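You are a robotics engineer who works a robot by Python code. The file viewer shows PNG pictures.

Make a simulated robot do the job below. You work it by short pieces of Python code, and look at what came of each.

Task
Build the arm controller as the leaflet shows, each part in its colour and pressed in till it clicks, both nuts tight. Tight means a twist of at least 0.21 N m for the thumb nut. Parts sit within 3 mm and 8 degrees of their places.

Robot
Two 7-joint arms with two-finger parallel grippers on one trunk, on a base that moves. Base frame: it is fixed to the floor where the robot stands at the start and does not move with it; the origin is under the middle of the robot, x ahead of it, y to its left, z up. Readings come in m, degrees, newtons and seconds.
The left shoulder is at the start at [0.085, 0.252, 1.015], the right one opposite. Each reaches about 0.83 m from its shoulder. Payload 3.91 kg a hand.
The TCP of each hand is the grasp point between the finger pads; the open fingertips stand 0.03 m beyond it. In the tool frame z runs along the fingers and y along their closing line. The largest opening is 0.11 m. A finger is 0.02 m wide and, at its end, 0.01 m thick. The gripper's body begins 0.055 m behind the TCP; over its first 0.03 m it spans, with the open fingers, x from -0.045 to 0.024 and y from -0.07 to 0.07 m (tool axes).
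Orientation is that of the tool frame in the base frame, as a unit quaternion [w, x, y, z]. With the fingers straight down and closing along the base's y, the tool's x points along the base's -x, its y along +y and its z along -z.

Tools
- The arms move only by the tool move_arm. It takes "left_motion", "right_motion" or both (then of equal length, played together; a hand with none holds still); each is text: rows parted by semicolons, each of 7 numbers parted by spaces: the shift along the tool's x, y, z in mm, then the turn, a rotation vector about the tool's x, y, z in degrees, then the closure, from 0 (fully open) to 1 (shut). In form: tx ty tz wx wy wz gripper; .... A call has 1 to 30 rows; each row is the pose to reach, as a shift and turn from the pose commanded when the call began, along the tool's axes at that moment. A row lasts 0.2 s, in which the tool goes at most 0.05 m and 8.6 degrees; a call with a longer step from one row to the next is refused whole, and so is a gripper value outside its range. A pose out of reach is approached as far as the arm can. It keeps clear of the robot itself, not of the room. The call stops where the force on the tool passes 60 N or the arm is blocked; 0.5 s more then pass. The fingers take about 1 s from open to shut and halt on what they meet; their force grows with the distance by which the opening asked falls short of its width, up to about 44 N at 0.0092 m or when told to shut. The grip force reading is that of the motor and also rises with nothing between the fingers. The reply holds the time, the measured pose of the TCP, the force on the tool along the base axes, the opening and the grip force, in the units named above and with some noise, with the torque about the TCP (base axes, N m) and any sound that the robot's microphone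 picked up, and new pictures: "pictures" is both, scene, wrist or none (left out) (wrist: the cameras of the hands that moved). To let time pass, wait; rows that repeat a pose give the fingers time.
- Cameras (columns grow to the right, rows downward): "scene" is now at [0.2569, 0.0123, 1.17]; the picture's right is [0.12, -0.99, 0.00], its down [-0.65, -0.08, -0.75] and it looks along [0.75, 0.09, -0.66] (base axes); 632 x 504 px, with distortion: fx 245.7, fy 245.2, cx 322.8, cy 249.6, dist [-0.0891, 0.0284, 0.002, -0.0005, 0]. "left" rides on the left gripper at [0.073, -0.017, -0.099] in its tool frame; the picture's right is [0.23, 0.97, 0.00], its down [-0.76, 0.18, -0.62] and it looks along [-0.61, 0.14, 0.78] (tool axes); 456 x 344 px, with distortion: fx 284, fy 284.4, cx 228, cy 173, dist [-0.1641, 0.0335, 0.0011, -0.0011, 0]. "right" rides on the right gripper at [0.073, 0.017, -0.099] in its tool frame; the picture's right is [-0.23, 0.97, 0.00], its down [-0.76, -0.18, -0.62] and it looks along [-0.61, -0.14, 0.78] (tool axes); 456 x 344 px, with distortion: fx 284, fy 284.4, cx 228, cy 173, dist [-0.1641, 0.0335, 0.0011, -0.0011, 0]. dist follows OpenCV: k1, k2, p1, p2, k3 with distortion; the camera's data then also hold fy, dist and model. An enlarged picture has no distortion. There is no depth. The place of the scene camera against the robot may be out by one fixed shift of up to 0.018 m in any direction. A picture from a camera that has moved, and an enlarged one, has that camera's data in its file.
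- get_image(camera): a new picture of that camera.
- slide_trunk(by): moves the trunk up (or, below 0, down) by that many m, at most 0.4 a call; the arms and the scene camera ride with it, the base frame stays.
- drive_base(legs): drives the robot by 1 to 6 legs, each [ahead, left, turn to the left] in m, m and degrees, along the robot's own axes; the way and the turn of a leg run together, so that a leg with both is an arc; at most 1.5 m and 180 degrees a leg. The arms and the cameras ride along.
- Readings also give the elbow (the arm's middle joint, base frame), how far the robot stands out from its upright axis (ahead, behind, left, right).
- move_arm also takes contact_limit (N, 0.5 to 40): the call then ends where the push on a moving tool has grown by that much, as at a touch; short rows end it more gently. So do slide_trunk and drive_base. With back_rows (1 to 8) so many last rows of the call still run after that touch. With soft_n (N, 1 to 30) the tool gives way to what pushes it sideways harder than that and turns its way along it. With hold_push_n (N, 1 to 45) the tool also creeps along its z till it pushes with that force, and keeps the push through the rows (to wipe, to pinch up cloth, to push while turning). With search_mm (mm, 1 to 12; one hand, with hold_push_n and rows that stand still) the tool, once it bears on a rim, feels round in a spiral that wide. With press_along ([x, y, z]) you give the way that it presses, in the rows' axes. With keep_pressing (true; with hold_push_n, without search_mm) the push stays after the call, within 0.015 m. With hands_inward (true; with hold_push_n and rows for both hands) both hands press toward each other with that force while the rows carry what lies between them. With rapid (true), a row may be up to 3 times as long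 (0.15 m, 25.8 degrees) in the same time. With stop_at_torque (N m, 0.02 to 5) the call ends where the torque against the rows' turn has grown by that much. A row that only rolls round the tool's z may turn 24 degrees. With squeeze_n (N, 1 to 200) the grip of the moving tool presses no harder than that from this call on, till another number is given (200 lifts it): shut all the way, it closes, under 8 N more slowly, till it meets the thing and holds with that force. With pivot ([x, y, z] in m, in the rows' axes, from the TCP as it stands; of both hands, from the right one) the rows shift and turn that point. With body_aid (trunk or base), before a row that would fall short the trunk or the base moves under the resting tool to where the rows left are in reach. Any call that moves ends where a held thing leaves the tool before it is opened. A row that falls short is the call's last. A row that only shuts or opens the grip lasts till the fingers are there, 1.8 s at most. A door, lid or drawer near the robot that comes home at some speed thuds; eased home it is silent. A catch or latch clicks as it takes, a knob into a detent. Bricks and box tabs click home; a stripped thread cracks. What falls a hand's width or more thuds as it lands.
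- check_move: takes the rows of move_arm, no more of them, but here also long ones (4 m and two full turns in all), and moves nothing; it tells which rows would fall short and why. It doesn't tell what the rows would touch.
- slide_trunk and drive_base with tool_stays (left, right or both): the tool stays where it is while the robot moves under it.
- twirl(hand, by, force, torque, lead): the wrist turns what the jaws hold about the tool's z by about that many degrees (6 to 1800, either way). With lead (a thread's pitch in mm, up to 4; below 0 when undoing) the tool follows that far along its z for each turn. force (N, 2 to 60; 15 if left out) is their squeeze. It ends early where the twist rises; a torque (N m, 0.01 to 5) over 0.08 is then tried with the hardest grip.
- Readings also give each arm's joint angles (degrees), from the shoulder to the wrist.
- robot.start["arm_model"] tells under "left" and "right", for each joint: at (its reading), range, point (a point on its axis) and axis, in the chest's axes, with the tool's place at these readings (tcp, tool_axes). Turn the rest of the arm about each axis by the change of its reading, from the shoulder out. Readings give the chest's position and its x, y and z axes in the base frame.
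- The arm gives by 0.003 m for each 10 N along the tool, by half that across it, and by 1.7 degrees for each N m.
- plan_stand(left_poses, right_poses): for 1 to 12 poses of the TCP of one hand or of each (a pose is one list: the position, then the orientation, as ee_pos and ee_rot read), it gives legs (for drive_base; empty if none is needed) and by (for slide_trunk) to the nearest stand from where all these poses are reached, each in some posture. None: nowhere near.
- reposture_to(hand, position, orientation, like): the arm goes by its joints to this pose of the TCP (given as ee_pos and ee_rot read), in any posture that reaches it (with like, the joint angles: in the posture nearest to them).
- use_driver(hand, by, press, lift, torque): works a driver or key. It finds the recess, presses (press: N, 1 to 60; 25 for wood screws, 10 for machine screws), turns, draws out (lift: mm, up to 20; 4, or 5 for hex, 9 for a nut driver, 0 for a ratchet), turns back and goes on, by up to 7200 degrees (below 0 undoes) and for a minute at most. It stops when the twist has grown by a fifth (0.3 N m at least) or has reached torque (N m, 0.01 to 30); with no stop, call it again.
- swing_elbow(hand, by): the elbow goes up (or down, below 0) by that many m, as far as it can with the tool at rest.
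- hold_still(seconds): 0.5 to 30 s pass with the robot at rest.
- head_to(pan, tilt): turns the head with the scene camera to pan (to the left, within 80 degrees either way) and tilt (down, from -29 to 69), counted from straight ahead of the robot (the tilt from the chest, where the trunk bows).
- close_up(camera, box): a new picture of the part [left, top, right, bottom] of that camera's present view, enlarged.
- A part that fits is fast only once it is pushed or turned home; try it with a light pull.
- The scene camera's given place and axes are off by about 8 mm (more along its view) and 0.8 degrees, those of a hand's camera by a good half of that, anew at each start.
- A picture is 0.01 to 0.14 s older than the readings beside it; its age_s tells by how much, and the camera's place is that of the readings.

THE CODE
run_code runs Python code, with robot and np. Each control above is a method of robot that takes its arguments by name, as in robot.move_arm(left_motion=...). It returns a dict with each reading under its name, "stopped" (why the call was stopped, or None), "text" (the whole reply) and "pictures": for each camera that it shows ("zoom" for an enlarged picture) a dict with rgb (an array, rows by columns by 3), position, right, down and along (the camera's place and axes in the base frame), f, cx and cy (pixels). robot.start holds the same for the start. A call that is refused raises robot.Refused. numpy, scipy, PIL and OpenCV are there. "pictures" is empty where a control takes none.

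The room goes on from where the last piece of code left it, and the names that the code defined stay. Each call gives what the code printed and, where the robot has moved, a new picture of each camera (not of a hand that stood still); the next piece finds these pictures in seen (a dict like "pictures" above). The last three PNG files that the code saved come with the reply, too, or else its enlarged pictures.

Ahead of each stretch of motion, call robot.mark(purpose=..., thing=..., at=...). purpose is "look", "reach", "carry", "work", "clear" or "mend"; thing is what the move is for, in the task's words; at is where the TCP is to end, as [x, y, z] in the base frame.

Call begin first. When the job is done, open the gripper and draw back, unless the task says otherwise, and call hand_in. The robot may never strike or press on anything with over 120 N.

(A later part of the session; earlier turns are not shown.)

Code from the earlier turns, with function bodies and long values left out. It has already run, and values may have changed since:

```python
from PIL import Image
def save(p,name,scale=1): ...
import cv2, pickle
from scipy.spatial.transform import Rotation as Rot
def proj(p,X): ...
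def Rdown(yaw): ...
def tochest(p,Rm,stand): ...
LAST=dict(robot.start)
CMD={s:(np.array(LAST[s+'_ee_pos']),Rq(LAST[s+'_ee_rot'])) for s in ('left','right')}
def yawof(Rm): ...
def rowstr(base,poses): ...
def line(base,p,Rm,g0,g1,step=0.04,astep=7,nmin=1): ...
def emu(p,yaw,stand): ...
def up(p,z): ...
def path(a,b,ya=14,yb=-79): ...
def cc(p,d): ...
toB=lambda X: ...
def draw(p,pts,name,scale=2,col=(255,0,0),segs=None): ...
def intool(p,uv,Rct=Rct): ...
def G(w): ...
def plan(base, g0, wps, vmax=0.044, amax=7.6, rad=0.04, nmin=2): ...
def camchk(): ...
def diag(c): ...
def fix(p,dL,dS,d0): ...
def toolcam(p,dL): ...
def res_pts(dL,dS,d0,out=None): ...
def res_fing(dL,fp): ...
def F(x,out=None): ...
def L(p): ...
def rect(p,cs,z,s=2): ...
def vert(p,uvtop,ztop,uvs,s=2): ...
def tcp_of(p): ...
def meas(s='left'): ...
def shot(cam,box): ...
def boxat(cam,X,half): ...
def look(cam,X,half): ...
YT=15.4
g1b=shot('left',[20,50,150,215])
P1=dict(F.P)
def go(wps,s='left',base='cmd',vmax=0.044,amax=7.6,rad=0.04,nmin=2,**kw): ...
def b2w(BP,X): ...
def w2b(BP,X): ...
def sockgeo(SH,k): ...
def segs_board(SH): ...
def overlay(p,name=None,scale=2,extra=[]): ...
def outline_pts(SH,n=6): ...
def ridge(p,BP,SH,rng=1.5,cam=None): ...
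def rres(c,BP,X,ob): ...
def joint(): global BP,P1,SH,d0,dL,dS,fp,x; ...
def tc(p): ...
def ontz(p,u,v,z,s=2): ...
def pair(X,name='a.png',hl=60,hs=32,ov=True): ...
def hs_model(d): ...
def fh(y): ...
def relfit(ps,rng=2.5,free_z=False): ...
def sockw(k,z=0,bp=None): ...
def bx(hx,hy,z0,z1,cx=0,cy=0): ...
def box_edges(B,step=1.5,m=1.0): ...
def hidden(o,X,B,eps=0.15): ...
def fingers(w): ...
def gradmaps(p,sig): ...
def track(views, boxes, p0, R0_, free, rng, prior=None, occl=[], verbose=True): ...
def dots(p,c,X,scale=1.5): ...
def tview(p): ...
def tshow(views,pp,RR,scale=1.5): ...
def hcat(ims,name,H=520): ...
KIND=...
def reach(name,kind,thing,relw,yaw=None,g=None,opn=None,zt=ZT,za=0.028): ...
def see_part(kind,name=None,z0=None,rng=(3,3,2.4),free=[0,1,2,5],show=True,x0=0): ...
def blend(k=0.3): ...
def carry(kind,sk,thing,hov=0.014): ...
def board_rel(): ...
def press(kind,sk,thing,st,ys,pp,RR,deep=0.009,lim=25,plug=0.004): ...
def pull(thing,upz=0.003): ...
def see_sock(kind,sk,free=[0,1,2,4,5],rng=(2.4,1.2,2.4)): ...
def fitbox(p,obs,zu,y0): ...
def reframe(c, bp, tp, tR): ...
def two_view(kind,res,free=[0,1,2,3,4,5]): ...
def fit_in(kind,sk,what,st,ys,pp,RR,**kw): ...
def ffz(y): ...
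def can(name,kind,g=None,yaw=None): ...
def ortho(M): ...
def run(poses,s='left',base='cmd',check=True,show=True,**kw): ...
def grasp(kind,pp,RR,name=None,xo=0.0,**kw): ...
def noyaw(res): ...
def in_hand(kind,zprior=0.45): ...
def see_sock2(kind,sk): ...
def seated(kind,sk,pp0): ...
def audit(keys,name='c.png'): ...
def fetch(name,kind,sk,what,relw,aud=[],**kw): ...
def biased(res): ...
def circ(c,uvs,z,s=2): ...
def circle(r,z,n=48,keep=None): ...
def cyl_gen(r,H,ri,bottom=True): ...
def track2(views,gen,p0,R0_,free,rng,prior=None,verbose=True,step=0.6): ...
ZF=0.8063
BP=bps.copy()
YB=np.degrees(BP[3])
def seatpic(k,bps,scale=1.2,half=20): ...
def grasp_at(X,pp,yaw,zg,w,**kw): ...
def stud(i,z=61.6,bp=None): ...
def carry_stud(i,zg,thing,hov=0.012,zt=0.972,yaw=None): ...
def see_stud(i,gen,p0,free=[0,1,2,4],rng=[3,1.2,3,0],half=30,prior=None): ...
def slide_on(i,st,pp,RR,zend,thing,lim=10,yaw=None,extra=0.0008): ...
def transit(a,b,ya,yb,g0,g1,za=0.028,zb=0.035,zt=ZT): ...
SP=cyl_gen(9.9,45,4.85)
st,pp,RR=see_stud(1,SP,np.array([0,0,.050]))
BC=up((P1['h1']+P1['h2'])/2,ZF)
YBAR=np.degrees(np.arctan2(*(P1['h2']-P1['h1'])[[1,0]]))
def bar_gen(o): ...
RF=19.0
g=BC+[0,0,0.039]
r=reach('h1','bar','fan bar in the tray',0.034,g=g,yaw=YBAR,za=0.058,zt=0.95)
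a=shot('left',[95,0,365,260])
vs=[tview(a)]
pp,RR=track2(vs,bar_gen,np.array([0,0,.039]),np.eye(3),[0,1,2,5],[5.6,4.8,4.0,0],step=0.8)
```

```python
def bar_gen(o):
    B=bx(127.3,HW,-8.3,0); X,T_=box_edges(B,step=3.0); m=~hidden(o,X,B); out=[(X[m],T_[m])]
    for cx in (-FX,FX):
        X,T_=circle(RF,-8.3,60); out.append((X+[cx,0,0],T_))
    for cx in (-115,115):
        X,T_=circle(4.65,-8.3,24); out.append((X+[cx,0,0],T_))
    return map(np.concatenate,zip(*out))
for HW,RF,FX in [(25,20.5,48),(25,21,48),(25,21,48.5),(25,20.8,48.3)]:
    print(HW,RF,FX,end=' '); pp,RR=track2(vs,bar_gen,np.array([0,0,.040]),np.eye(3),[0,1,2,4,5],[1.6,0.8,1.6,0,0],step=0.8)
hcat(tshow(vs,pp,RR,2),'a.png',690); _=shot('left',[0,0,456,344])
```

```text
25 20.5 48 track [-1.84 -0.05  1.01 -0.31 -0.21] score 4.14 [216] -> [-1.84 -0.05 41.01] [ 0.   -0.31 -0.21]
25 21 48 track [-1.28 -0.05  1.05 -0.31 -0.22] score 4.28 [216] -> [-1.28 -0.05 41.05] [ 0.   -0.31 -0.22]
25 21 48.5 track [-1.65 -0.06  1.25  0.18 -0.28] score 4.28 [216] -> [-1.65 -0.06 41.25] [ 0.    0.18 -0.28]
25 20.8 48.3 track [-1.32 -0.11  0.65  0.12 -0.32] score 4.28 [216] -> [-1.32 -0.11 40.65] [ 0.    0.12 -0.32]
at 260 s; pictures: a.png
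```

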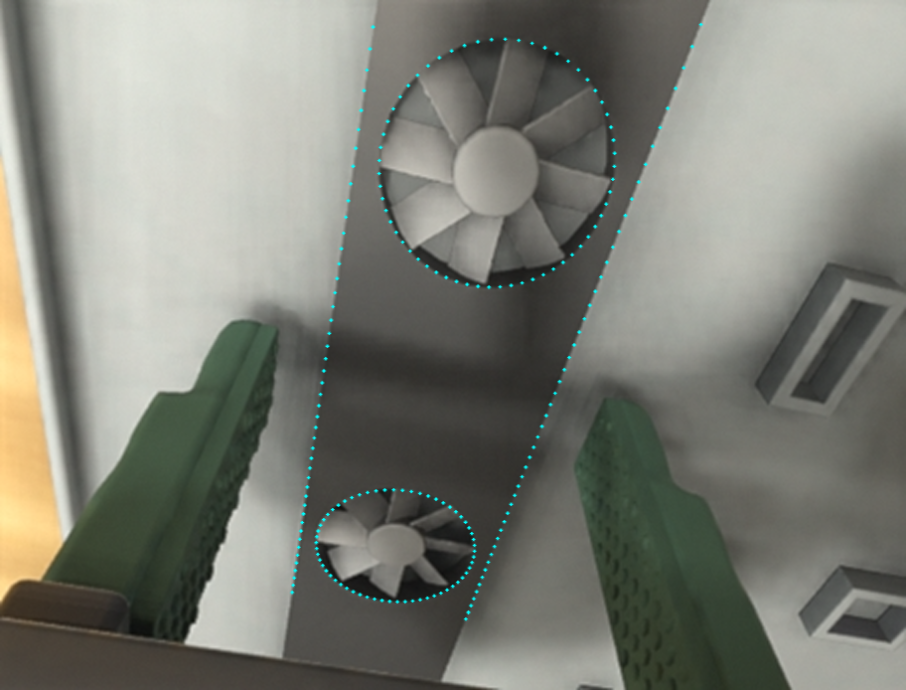

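```python
HW,RF,FX=25,21,48.3
pp=np.array([-0.0014,-0.0001,0.0409]); cp,cR=CMD['left']; CMD['left']=(BC-cR@pp,cR); cp=CMD['left'][0]
Rg=Rdown(yawof(cR)+0.25); g=BC-Rg@np.array([0,-0.0002,0.0315])
r=run([(g+[0,0,0.005],Rg,G(.066)),(g+[0,0,0.002],Rg,G(.063)),(g,Rg,G(.060))],contact_limit=5)
a=shot('left',[95,0,365,260]); vs=[tview(a)]; pp,RR=track2(vs,bar_gen,np.array([0,0,.0315]),np.eye(3),[0,1,2,4,5],[2.4,1.6,2.4,0,0],step=0.8)
hcat(tshow(vs,pp,RR,2),'a.png',500)
```

```text
t 260.5 stop None p [0.6923 0.2403 0.8343] yaw 14.85 z-ax [-0.0001  0.0055] F [-0.5, -0.5, -0.2] w 0.0596 gf 0.2 q [134.7, 106.4, -96.6, 125.2, 89.2, -94.3, 53.4]
track [ 0.97 -0.83 -1.4   0.16  0.16] score 4.08 [195] -> [ 0.97 -0.83 30.1 ] [0.   0.16 0.16]
at 261 s; pictures: scene, left, a.png
```

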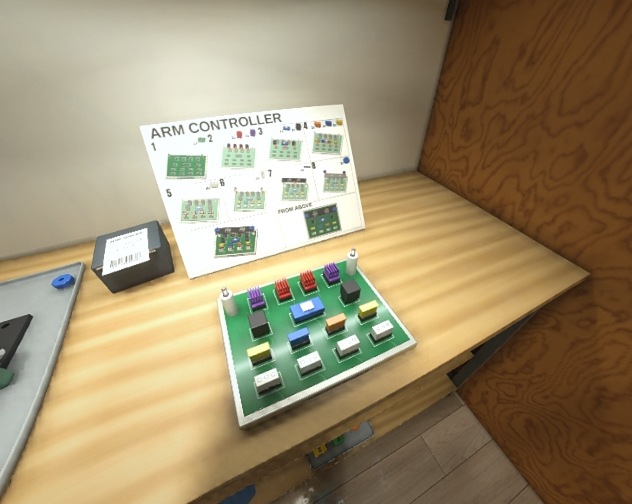

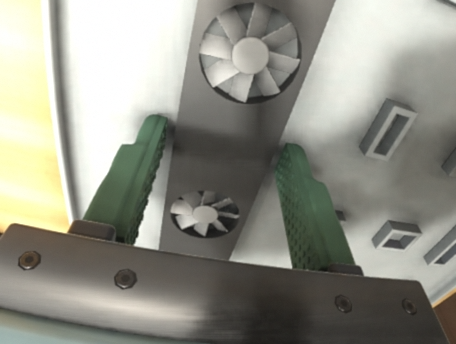

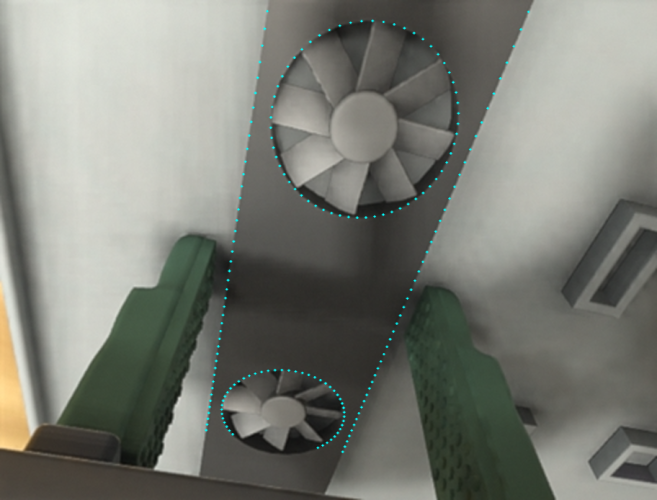

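```python
cp,cR=CMD['left']; g=cp+cR@np.array([0.0003,-0.0004,-0.0004])
r=run([(g,cR,G(.054)),(g,cR,1.0)],check=False); assert abs(r['left_width']-0.0485)<0.003
CMD['left']=(BC-cR@np.array([0.0007,0,0.0305]),cR); cp=CMD['left'][0]
t=b2w(BP,[66,0,61.6])[0]+[0,0,0.0305+0.011]
robot.mark(purpose='carry',thing='fan bar onto the two studs',at=[float(v) for v in t-[0,0,0.0276]])
wps=transit(cp,t,yawof(cR),YB-90,1,1,za=0.03,zb=0.008,zt=0.95); wps[2][0][0]=0.695
r=go(wps,vmax=0.036,amax=6.0,rad=0.035); blend()
see_sock.bps=bps=relfit([shot('scene',[225,250,425,425])]); see_sock.bpl=bpl=board_rel(); tp,tR=meas()
a=shot('left',[95,0,365,260]); b1=look('scene',stud(1,75),28); b2=look('scene',stud(2,75),22)
vs=[tview(a)]+[(b,reframe(L(b),bps,tp,tR),(np.zeros(3),np.eye(3)),a['w']) for b in (b1,b2)]
pp,RR=track2(vs[:1],bar_gen,np.array([0,0,.0305]),np.eye(3),[0,1,2,4,5],[2.4,1.6,2.4,0,0],step=0.8)
pp,RR=track2(vs,bar_gen,pp,RR,[0,1,2,3,4,5],[0.8,0.8,0.8,0,0,0],step=0.8)
hcat(tshow(vs,pp,RR),'a.png',480)
for i,sx in ((1,115),(2,-115)): print(i,'stud - hole',np.round((tR.T@(stud(i,bp=bpl)-tp)-(pp+RR@np.array([sx,0,0])/1000))*1000,2))
```

```text
t 261.8 stop None p [0.6924 0.2403 0.8343] yaw 14.84 z-ax [-0.      0.0055] F [-0.6, -0.4, 0.1] w 0.0494 gf 43.8 q [134.7, 106.3, -96.6, 125.2, 89.2, -94.3, 53.4]
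t 266.5 stop None p [ 0.7633 -0.2301  0.9214] yaw -78.99 z-ax [-0.001  -0.0042] F [-1.3, -0.3, -1.1] w 0.0494 gf 44.1 q [133.5, 23.5, -86.3, 89.6, 98.1, -96.9, 7.5]
meas-cmd [ 0.6  1.3 -2.3] [-0.24  0.05  0.16]
board shift mm/deg [-0.03 -0.13 -0.01  0.  ] n [205] med 0.035
board shift mm/deg [-1.72  0.93  0.03 -0.01] n [84, 4] med 0.035
track [ 1.25 -0.18 -0.44  0.32  0.06] score 5.12 [178] -> [ 1.25 -0.18 30.06] [0.   0.32 0.06]
track [ 0.13 -0.11 -0.03  0.07 -0.42  0.25] score 4.33 [179, 96, 93] -> [ 1.38 -0.29 30.03] [ 0.07 -0.1   0.32]
1 stud - hole [-1.14 -2.23  8.5 ]
2 stud - hole [-1.14 -1.65  9.8 ]
at 266 s; pictures: scene, left, a.png
```

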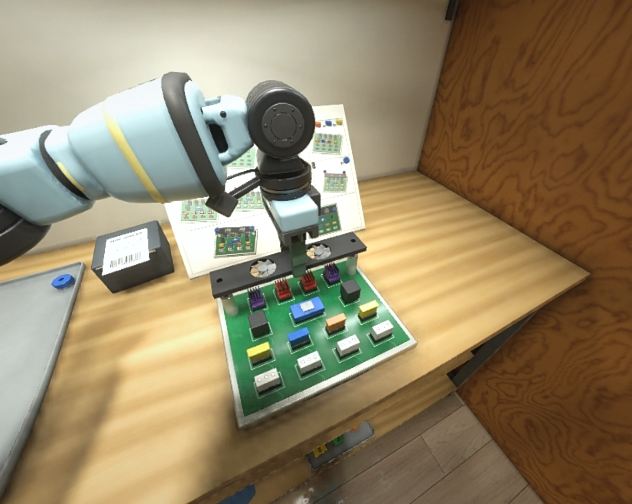

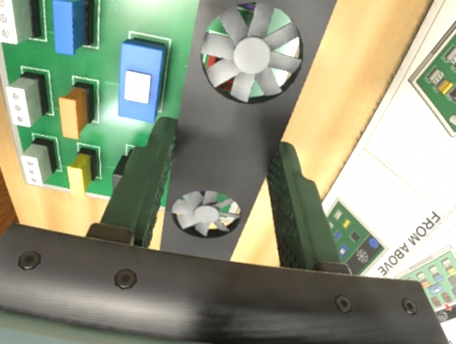

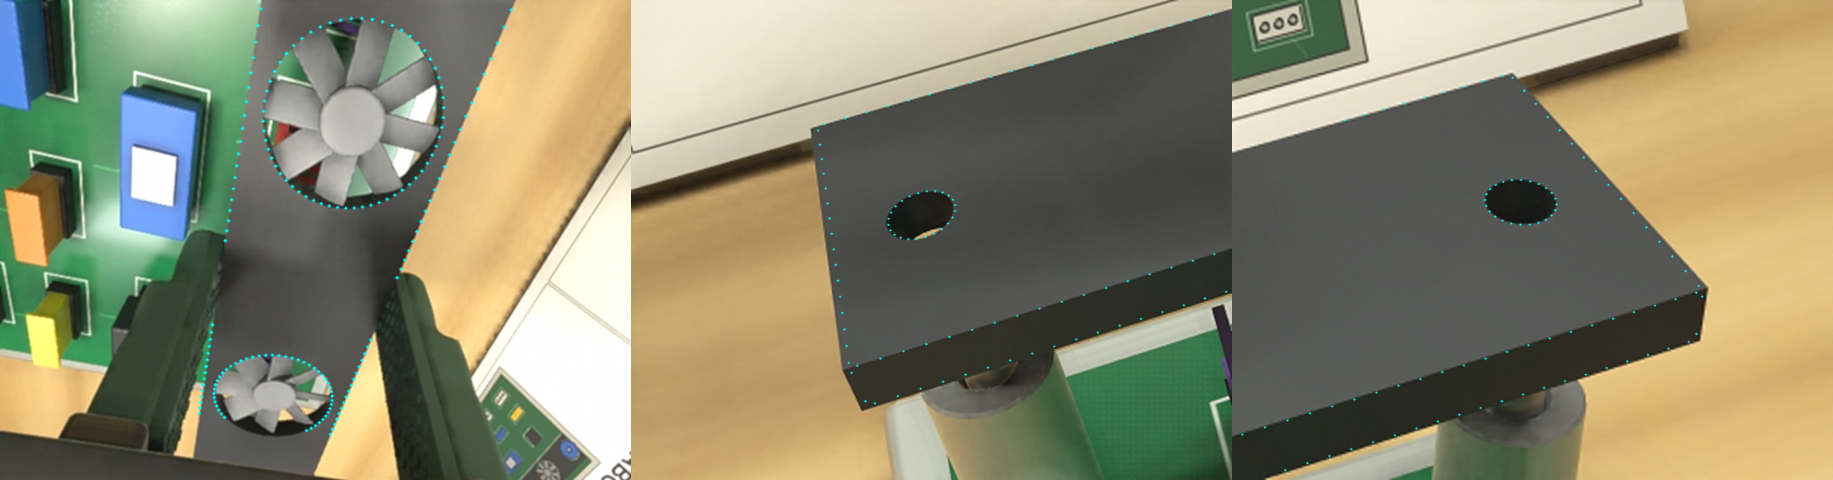

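```python
def see_bar(pp,RR):
    see_sock.bps=bps=relfit([shot('scene',[225,250,425,425])]); see_sock.bpl=bpl=board_rel(); tp,tR=meas()
    a=shot('left',[95,0,365,260]); b1=look('scene',stud(1,68),28); b2=look('scene',stud(2,68),22)
    vs=[tview(a)]+[(b,reframe(L(b),bps,tp,tR),(np.zeros(3),np.eye(3)),a['w']) for b in (b1,b2)]
    pp,RR=track2(vs,bar_gen,pp,RR,[0,1,2,3,4,5],[0.8,0.8,0.8,0,0,0],step=0.8); hcat(tshow(vs,pp,RR),'a.png',400)
    E=np.array([tR.T@(stud(i,bp=bpl)-tp)-(pp+RR@np.array([sx,0,0])/1000) for i,sx in ((1,115),(2,-115))]); print('stud - hole',np.round(E*1000,2))
    return pp,RR,E
E=np.array([tR.T@(stud(i,bp=bpl)-tp)-(pp+RR@np.array([sx,0,0])/1000) for i,sx in ((1,115),(2,-115))])
cp,cR=CMD['left']; e=E.mean(0); Rg=cR@Rot.from_rotvec([0,0,(E[0,1]-E[1,1])/0.23]).as_matrix()
t=cp+cR@np.array([e[0],e[1],0])*0.8
r=run([(t-[0,0,0.003],Rg,1),(t-[0,0,e[2]-0.0035],Rg,1)],contact_limit=6)
pp,RR,E=see_bar(pp,RR)
```

```text
t 267.3 stop None p [ 0.763  -0.2319  0.915 ] yaw -78.97 z-ax [0.0024 0.0042] F [-0.5, -0.8, -1.3] w 0.0494 gf 43.6 q [133.0, 23.2, -86.7, 89.7, 97.5, -96.8, 7.8]
board shift mm/deg [-0.03 -0.    0.02  0.  ] n [200] med 0.033
board shift mm/deg [-0.95  0.39 -0.2  -0.05] n [84, 3] med 0.043
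track [-0.06 -0.01 -0.03  0.16  0.1  -0.02] score 4.14 [181, 95, 93] -> [ 1.32 -0.3  30.  ] [ 0.23 -0.    0.3 ]
stud - hole [[-0.41 -0.91  3.44]
 [-0.41 -0.63  2.61]]
at 267 s; pictures: scene, left, a.png
```

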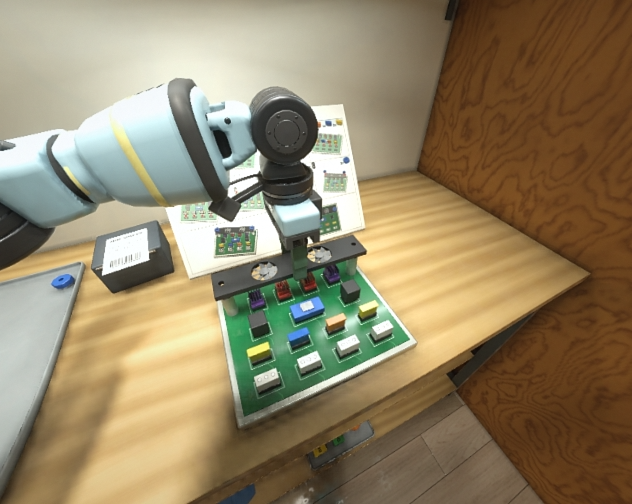

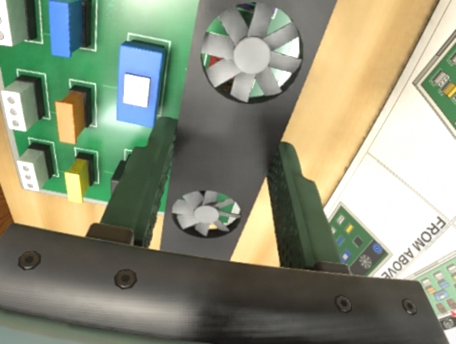

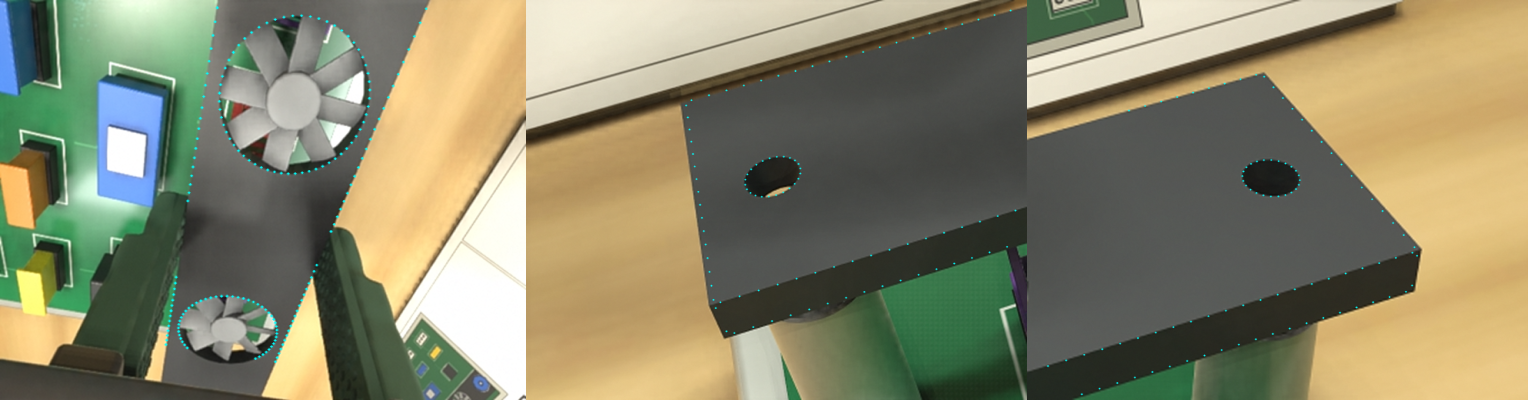

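```python
cp,cR=CMD['left']; e=E.mean(0); Rg=cR@Rot.from_rotvec([0,0,(E[0,1]-E[1,1])/0.23]).as_matrix()
t=cp+cR@np.array([e[0],e[1],0]); D=e[2]+0.0166+0.001
zz=[0.001,0.003,0.005,0.0075,0.011,0.015,D-0.002,D]
r=run([(t-[0,0,z],Rg,1) for z in zz],contact_limit=8); print(r['left_moment'])
pp,RR,E=see_bar(pp,RR)
```

```text
t 269.0 stop None p [ 0.7609 -0.2316  0.897 ] yaw -78.95 z-ax [0.0062 0.0005] F [-0.1, 0.1, 6.8] w 0.0494 gf 44.1 q [131.2, 23.6, -87.2, 90.7, 95.8, -95.3, 8.1]
[0.02, -0.11, -0.04]
board shift mm/deg [-0.06 -0.02  0.02 -0.01] n [186] med 0.028
board shift mm/deg [-2.43  0.59 -0.58  0.04] n [84, 2] med 0.053
track [-0.32  0.04  0.25  0.1  -0.2   0.11] score 4.16 [180, 93, 68] -> [ 1.   -0.26 30.25] [ 0.33 -0.21  0.41]
stud - hole [[ -0.02  -0.69 -15.37]
 [ -0.02   0.27 -14.38]]
at 269 s; pictures: scene, left, a.png
```

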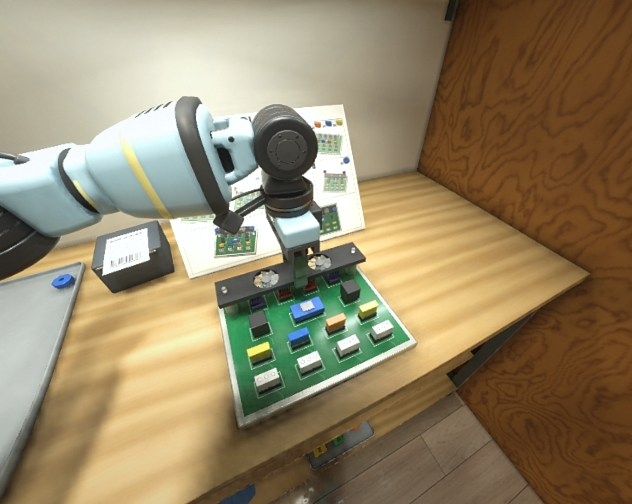

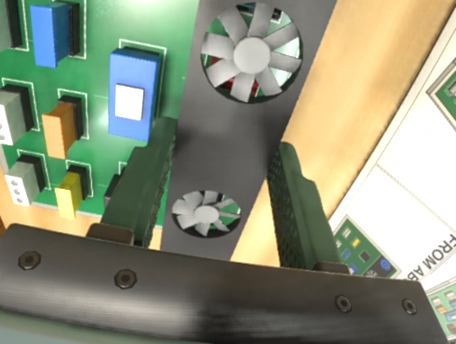

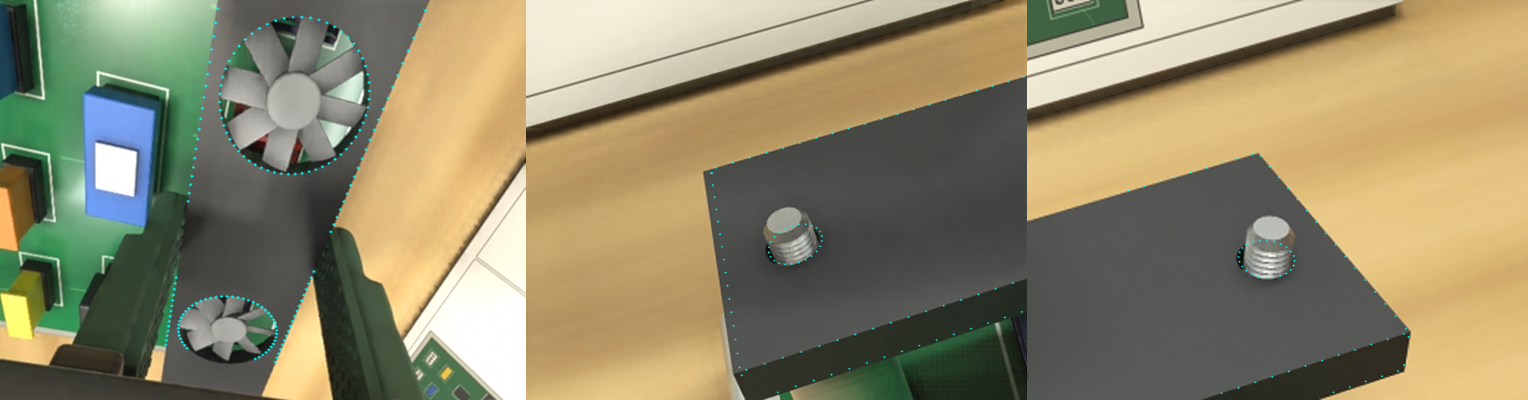

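```python
KIND['nut']=dict(zg=.0335,open=.050,w=.032)
g=up(P1['nut2'],ZF+0.039)
assert can('nut2','nut',g=g)
r=reach('nut2','nut','far thumb nut in the tray',0.064,g=g,za=0.03,zt=0.945); blend()
a=shot('left',[150,70,310,200]); save(a,'a.png',2)
hcat([look('scene',stud(1,50),22)['rgb'],look('scene',stud(2,50),18)['rgb'],look('scene',up(P1['nut2'],.815),25)['rgb']],'b.png',450)
```

```text
every row is in reach
released 0.0646 [0.5, -0.2, -0.4] []
t 273.9 stop None p [0.8948 0.2345 0.8443] yaw 15.28 z-ax [0.0025 0.    ] F [0.2, 0.6, 4.1] w 0.0496 gf 0.0 q [129.3, 74.2, -92.6, 78.6, 90.9, -91.8, 39.2]
meas-cmd [-0.9  1.  -1. ] [ 0.   -0.14 -0.12]
at 274 s; pictures: scene, left, a.png, b.png
```

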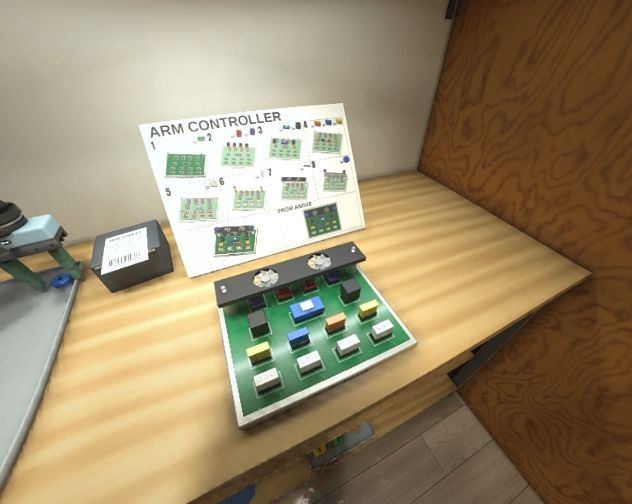

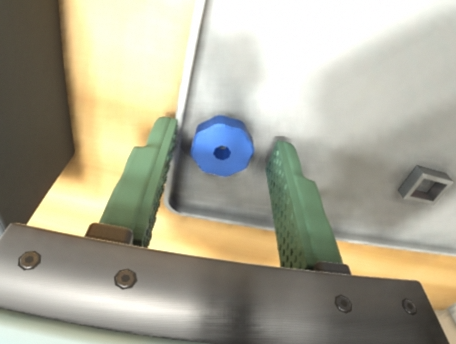

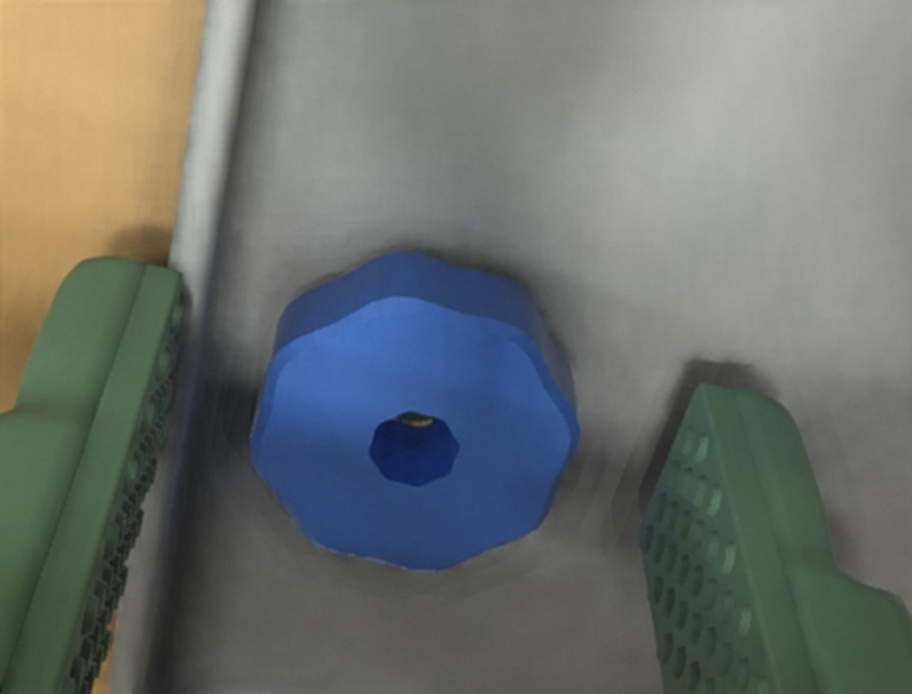

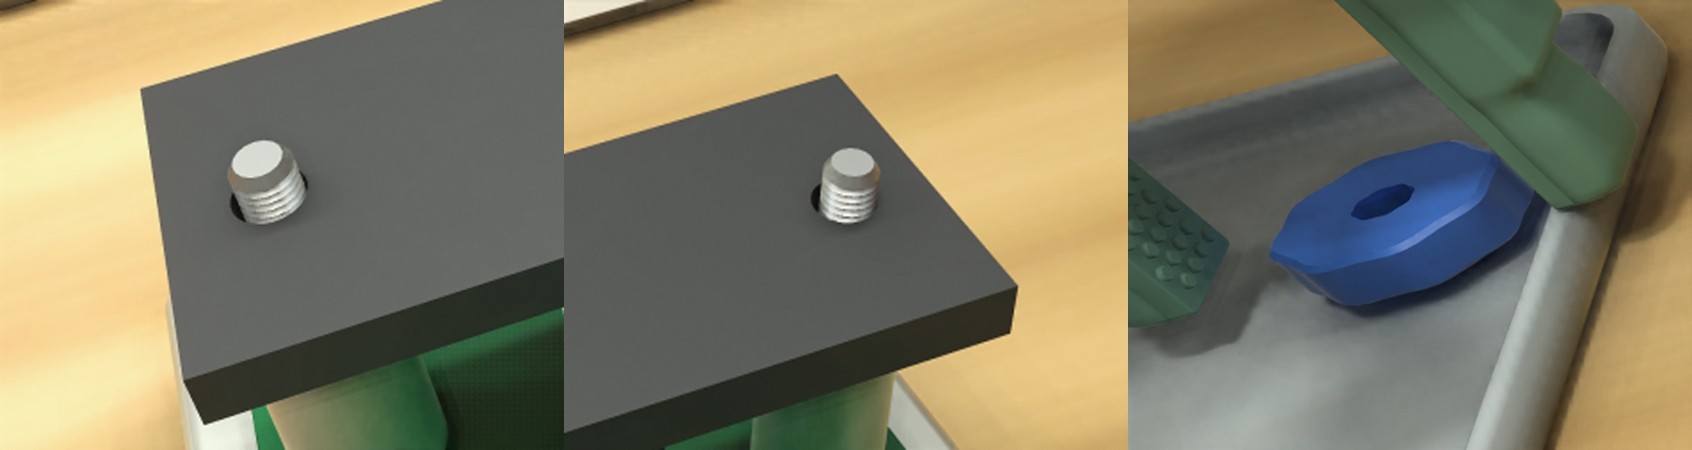

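```python
a2=shot('left',[130,90,330,260]); 
tp,tR=meas(); print(tp, LAST['left_moment'])
c=tc(a)
for zt_ in (.0225,.0235,.0245):
    print(zt_,'top',circ(c,[(402,297),(512,328),(570,432),(535,528),(435,570),(320,545),(262,447),(287,347)],zt_),'hole',circ(c,[(370,447),(380,422),(412,411),(446,422),(459,448),(447,477),(415,486),(383,476)],zt_))
for zb in (.031,.033,.035): print(zb,'skirt',circ(c,[(283,310),(402,252),(518,285),(574,385)],zb))
im=cv2.resize(a2['rgb'],None,fx=2,fy=2,interpolation=cv2.INTER_CUBIC).copy()
for xx in range(-60,30,10):
    for yy in range(-40,40,10):
        u,v=proj(tc(a2),np.array([xx,yy,29.5])/1000)[0]; cv2.circle(im,(int(u*2+.5),int(v*2+.5)),3 if (xx and yy) else 5,(255,0,0),-1)
Image.fromarray(im).save('a.png')
```

```text
[0.8948 0.2345 0.8443] [-0.11, 0.01, 0.01]
0.0225 top (array([ 0.3, -1.1]), 31.3) hole (array([-0.3, -1. ]), 8.9)
0.0235 top (array([-0.3, -0.9]), 31.6) hole (array([-1. , -0.8]), 9.0)
0.0245 top (array([-1. , -0.8]), 31.8) hole (array([-1.7, -0.7]), 9.0)
0.031 skirt (array([ 0.4, -1.2]), 32.2)
0.033 skirt (array([-0.9, -0.9]), 32.7)
0.035 skirt (array([-2.1, -0.7]), 33.2)
at 274 s; pictures: a.png
```

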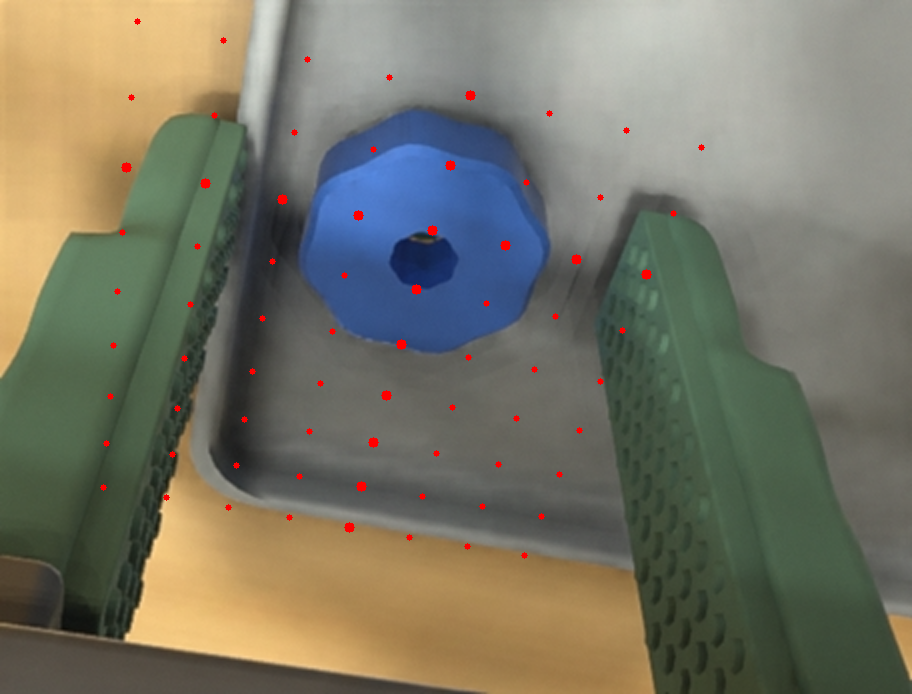

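```python
Xl=np.array([ontz(a,u,v,.0235)[:2] for u,v in [(402,297),(512,328),(570,432),(535,528),(435,570),(320,545),(262,447),(287,347)]]); d=Xl-Xl.mean(0)
ang=np.degrees(np.arctan2(d[:,1],d[:,0])); print(np.round(ang%45,1))
def nut_gen(o):
    out=[]
    if NPH is None:
        out.append(circle(15.6,-14.2,48))
    else:
        a_=np.arange(96)*2*np.pi/96; rr=15.35+0.6*np.cos(8*(a_-NPH)); X=np.c_[rr*np.cos(a_),rr*np.sin(a_),np.full(96,-14.0)]; T_=np.roll(X,-1,0)-np.roll(X,1,0); T_/=np.linalg.norm(T_,axis=1)[:,None]; out.append((X,T_))
    out.append(circle(4.35,-14.5,40))
    return map(np.concatenate,zip(*out))
NPH=None
pp,RR=track2([tview(a)],nut_gen,np.array([0,-0.001,.038]),np.eye(3),[0,1,2],[2.4,1.2,2.4],prior=[20,20,1.5])
NC=up(P1['nut2'],ZF); cp,cR=CMD['left']
X=cp+cR@pp; X[2]=ZF
ph=np.degrees(np.angle(np.exp(1j*np.radians(ang)*8).mean()))/8   # lobes, tool angle
dy=(ph+22.5+22.5)%45-22.5; print('lobe phase',ph,'flats at',dy)
yw=yawof(cR)-90-np.clip(dy,-10,10); print(yw)
robot.mark(purpose='mend',thing='far thumb nut: turn the fingers clear of the tray rim',at=[float(v) for v in X+[0,0,0.0345]])
y0=yawof(cR)
r=go([(up(X,cp[2]+0.009),Rdown(y0-8),G(.05)),(up(X,cp[2]+0.009)+[0,0.0002,0.001],Rdown(yw+8),G(.046)),(X+[0,0,0.037],Rdown(yw),G(.046))],rad=0.0001,base='cmd'); blend()
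a=shot('left',[150,70,310,200]); vs=[tview(a)]; pp,RR=track2(vs,nut_gen,np.array([0,0,.037]),np.eye(3),[0,1,2],[3.6,3.6,2.4],prior=[20,20,1.5]); hcat(tshow(vs,pp,RR)+[look('scene',up(P1['nut2'],.815),25)['rgb']],'a.png')
```

```text
[27.6 21.9 27.  27.8 24.9 24.3 29.  28.3]
track [-1.18  0.12  0.37] score 3.47 [88] -> [-1.18 -0.88 38.37] [0. 0. 0.]
lobe phase -18.634090663375876 flats at 3.8659093366241244
-78.50211907581179
t 277.2 stop None p [0.8974 0.2342 0.8421] yaw -78.35 z-ax [-0.0014  0.0015] F [-0.5, -0.2, 0.1] w 0.046 gf 0.0 q [124.1, 73.3, -87.3, 77.2, 89.3, -92.2, -55.0]
meas-cmd [ 0.3  1.2 -1.2] [0.09 0.08 0.15]
track [-1.07 -2.28  0.35] score 4.84 [88] -> [-1.07 -2.28 37.35] [0. 0. 0.]
at 277 s; pictures: scene, left, a.png
```

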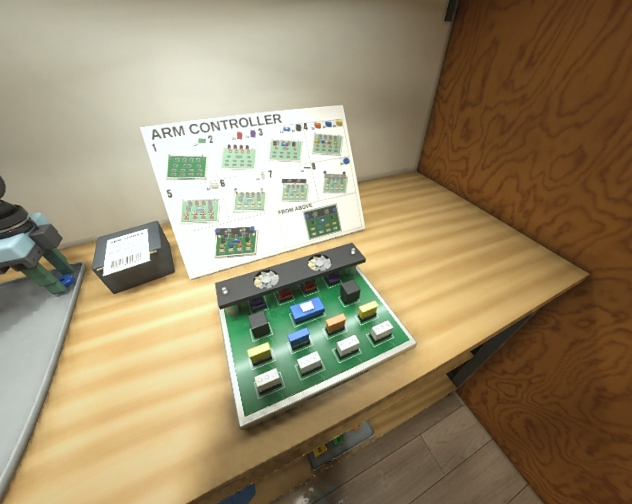

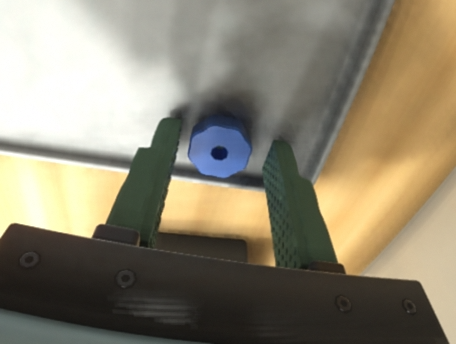

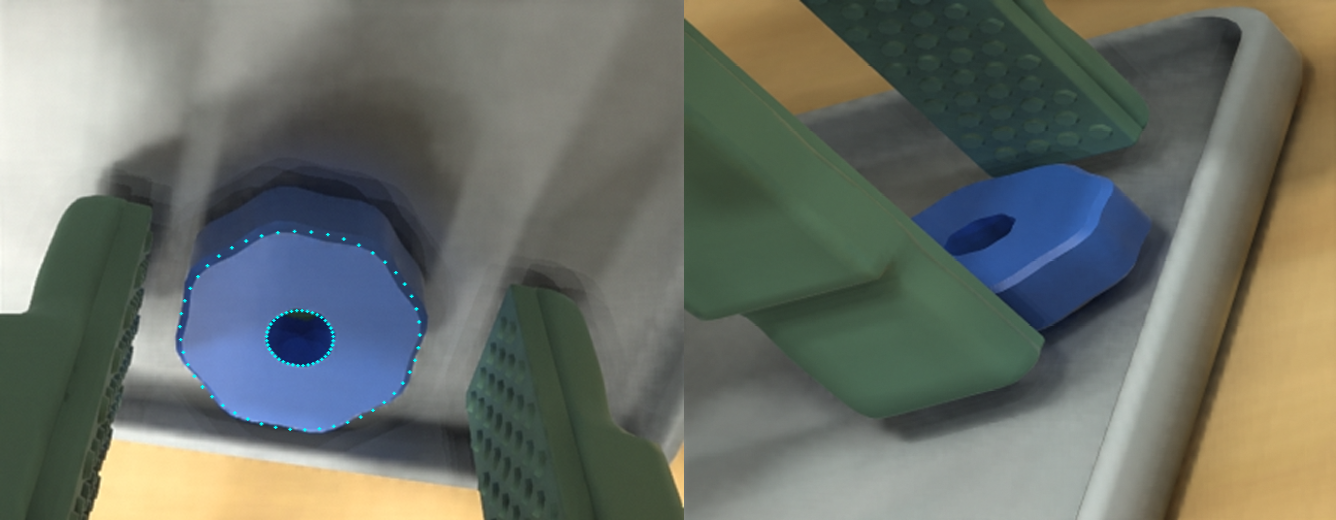

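```python
robot.mark(purpose='reach',thing='far thumb nut in the tray',at=[float(v) for v in NC+[0,0,0.0335]])
r=grasp_at(NC,pp,yawof(CMD['left'][1]),0.0335,0.032); assert abs(r['left_width']-0.030)<0.003
r=carry_stud(2,0.0335,'thumb nut to the right stud',hov=0.011,zt=0.95)
def nut_gen2(o):
    X,T_=nut_gen(o); d=np.hypot(o[0],o[1]); B=circle(15.6,-4.8,48,lambda X:(X[:,0]*o[0]+X[:,1]*o[1])/15.6>19)
    return np.vstack([X,B[0]]),np.vstack([T_,B[1]])
st,pp,RR=see_stud(2,nut_gen2,np.array([0,0,.0335]),free=[0,1,2],rng=[3,1.2,3],half=22)
save(look('scene',stud(2,72),12),'b.png')
```

```text
tray arrival error [0.6 2.  0.3]
t 278.3 stop None p [0.8964 0.2328 0.8376] yaw -78.29 z-ax [-0.0009  0.0031] F [0.2, -1.2, -0.8] w 0.0288 gf 43.8 q [123.7, 73.6, -87.4, 77.9, 89.3, -91.7, -54.6]
t 282.5 stop None p [ 0.7851 -0.3424  0.9218] yaw -79.24 z-ax [0.0007 0.0021] F [-0.2, -0.9, 0.4] w 0.0288 gf 44.7 q [133.8, 1.3, -88.3, 58.2, 96.8, -96.6, -2.4]
meas-cmd [ 0.7  1.9 -4.9] [ 0.12 -0.04 -0.08]
board shift mm/deg [-0.08 -0.03  0.   -0.  ] n [186] med 0.029
board shift mm/deg [-1.48  0.75 -0.88  0.09] n [31, 5] med 0.027
track [ 0.04 -0.07 -0.67] score 4.20 [91, 40] -> [ 0.04 -0.07 32.83] [0. 0. 0.]
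stud top in tool [-0.7 -2.2 40.5] stud-part [-0.74 -2.12  7.67] tilt [0.0007 0.0021]
at 283 s; pictures: scene, left, a.png, b.png
```

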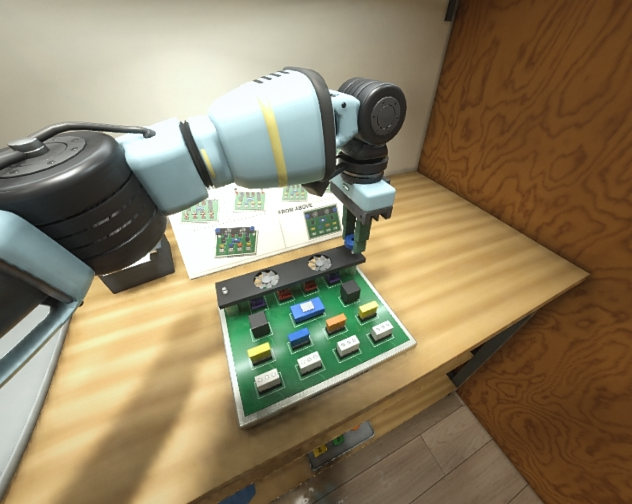

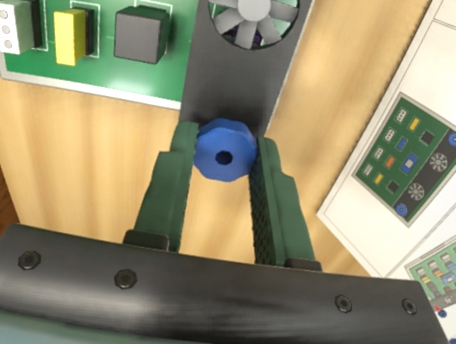

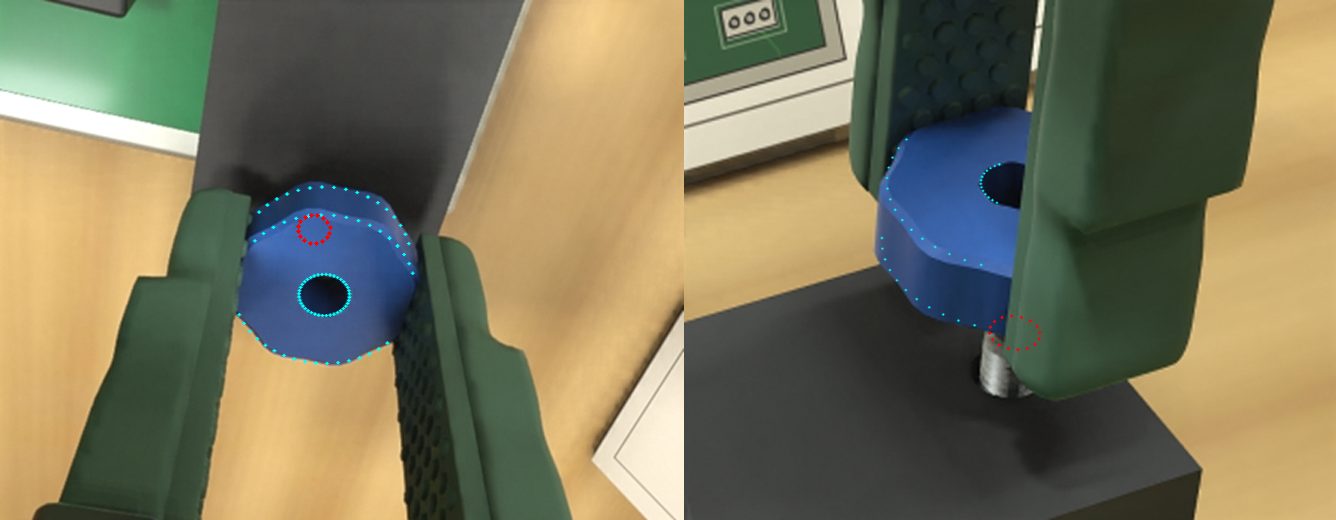

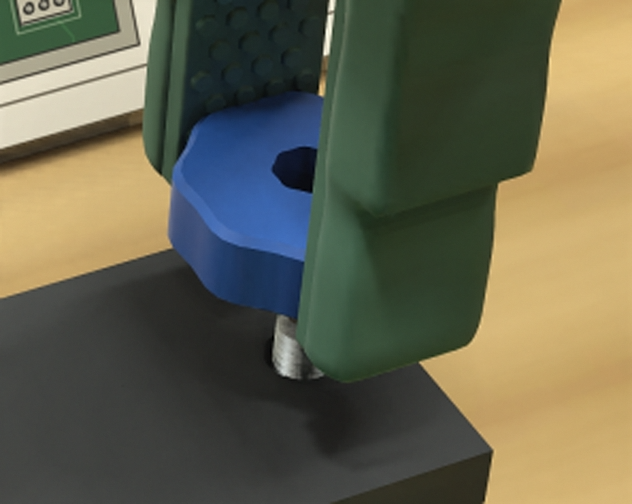

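```python
def set_nut(i,st,pp,deep=0.004):
    cp,cR=CMD['left']; S=stud(i); CMD['left']=(S-cR@st,cR); cp=CMD['left'][0]
    Rg=Rdown(yawof(cR)); t=S-Rg@pp; z0=cp[2]-t[2]
    robot.mark(purpose='carry',thing='thumb nut onto the stud',at=[float(v) for v in t-[0,0,0.002]])
    zz=[max(z0-.002,0.004),0.003]+list(np.arange(0.0015,-deep-1e-4,-0.0014))
    return run([(t+[0,0,z],Rg,1) for z in zz],contact_limit=4)
r=set_nut(2,st,pp); print(r['left_moment'],[l for l in r['text'].split('\n') if 'joints allow' in l])
st,pp,RR=see_stud(2,nut_gen2,pp,free=[0,1,2],rng=[1.2,0.6,1.2],half=22)
```

```text
t 284.3 stop stopped in row 6 (left hand): the force on the tool changed by as much as was asked; the commanded pose now lies on the row's line, as far along as the tool got p [ 0.7828 -0.3464  0.9144] yaw -79.30 z-ax [0.0004 0.0027] F [-0.2, -0.2, -0.1] w 0.0288 gf 44.0 q [133.1, 0.8, -88.3, 58.0, 96.2, -96.2, -2.1]
    ["stopped in row 6 (left hand): the force on the tool changed by as much as was asked; the commanded pose now lies on the row's line, as far along as the tool got"]
[0.01, 0.02, -0.02] ["left joints allow a turn about the tool's z of: [170.0, -170.0]"]
board shift mm/deg [-0.01 -0.07 -0.01 -0.  ] n [186] med 0.027
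board shift mm/deg [-1.84  0.57 -1.52  0.03] n [31, 5] med 0.026
track [-0.04  0.01  0.06] score 4.13 [92, 43] -> [ 0.   -0.07 32.89] [0. 0. 0.]
stud top in tool [ 2.57  0.31 33.8 ] stud-part [2.57 0.38 0.91] tilt [0.0004 0.0027]
at 284 s; pictures: scene, left, a.png
```

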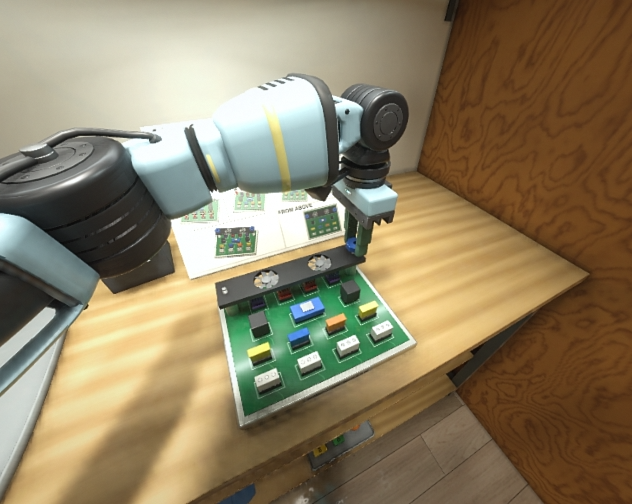

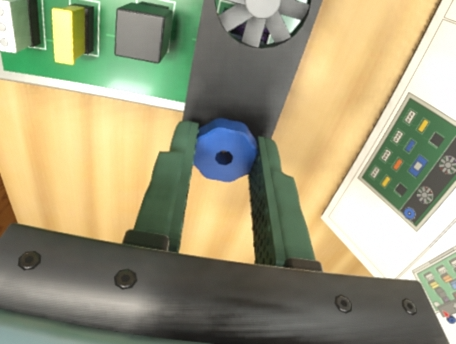

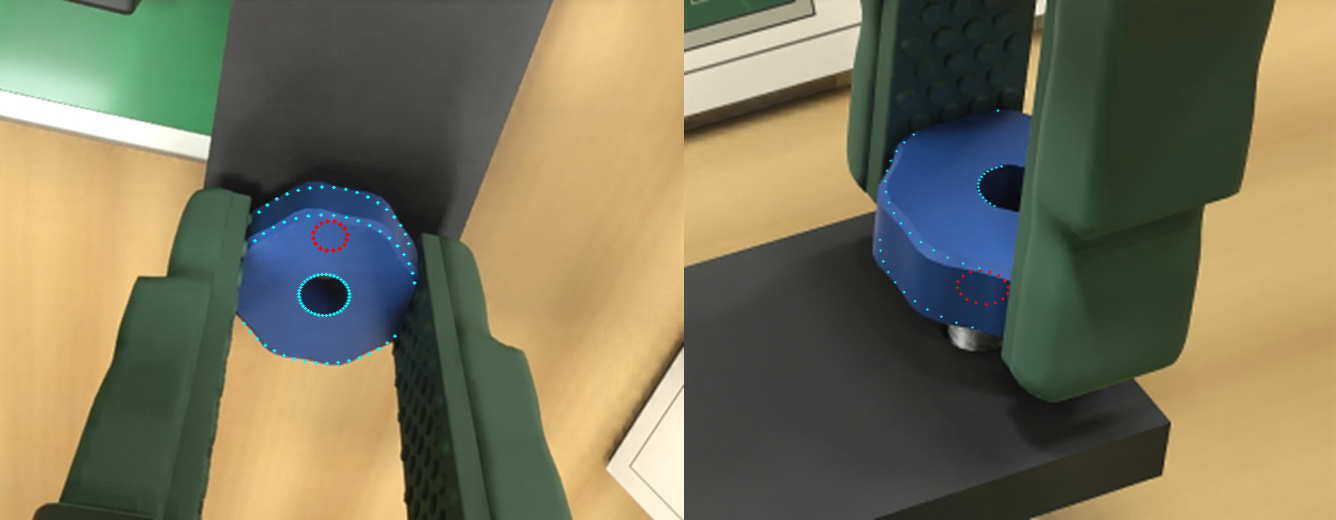

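```python
cp,cR=CMD['left']; e=st-pp
robot.mark(purpose='mend',thing='centre the thumb nut on the stud',at=[float(v) for v in cp+cR@np.array([e[0],e[1],0])])
t=cp+cR@np.array([e[0]*.8,e[1]*.8,-0.0004])
r=run([(t,cR,1)],check=False)
st,pp,RR=see_stud(2,nut_gen2,pp,free=[0,1,2],rng=[1.2,0.6,1.2],half=22)
```

```text
t 284.8 stop None p [ 0.7828 -0.3443  0.9154] yaw -79.23 z-ax [0.0007 0.0017] F [0.5, -0.4, 0.7] w 0.0288 gf 43.9 q [133.1, 1.5, -88.2, 59.1, 96.2, -96.2, -1.7]
board shift mm/deg [ 0.   -0.07 -0.02 -0.  ] n [186] med 0.027
board shift mm/deg [-1.45 -0.26 -0.47  0.08] n [32, 4] med 0.038
track [ 0.06 -0.01 -0.11] score 4.17 [93, 42] -> [ 0.06 -0.08 32.78] [0. 0. 0.]
stud top in tool [-0.31  0.23 33.72] stud-part [-0.37  0.32  0.95] tilt [0.0007 0.0017]
at 285 s; pictures: scene, a.png
```

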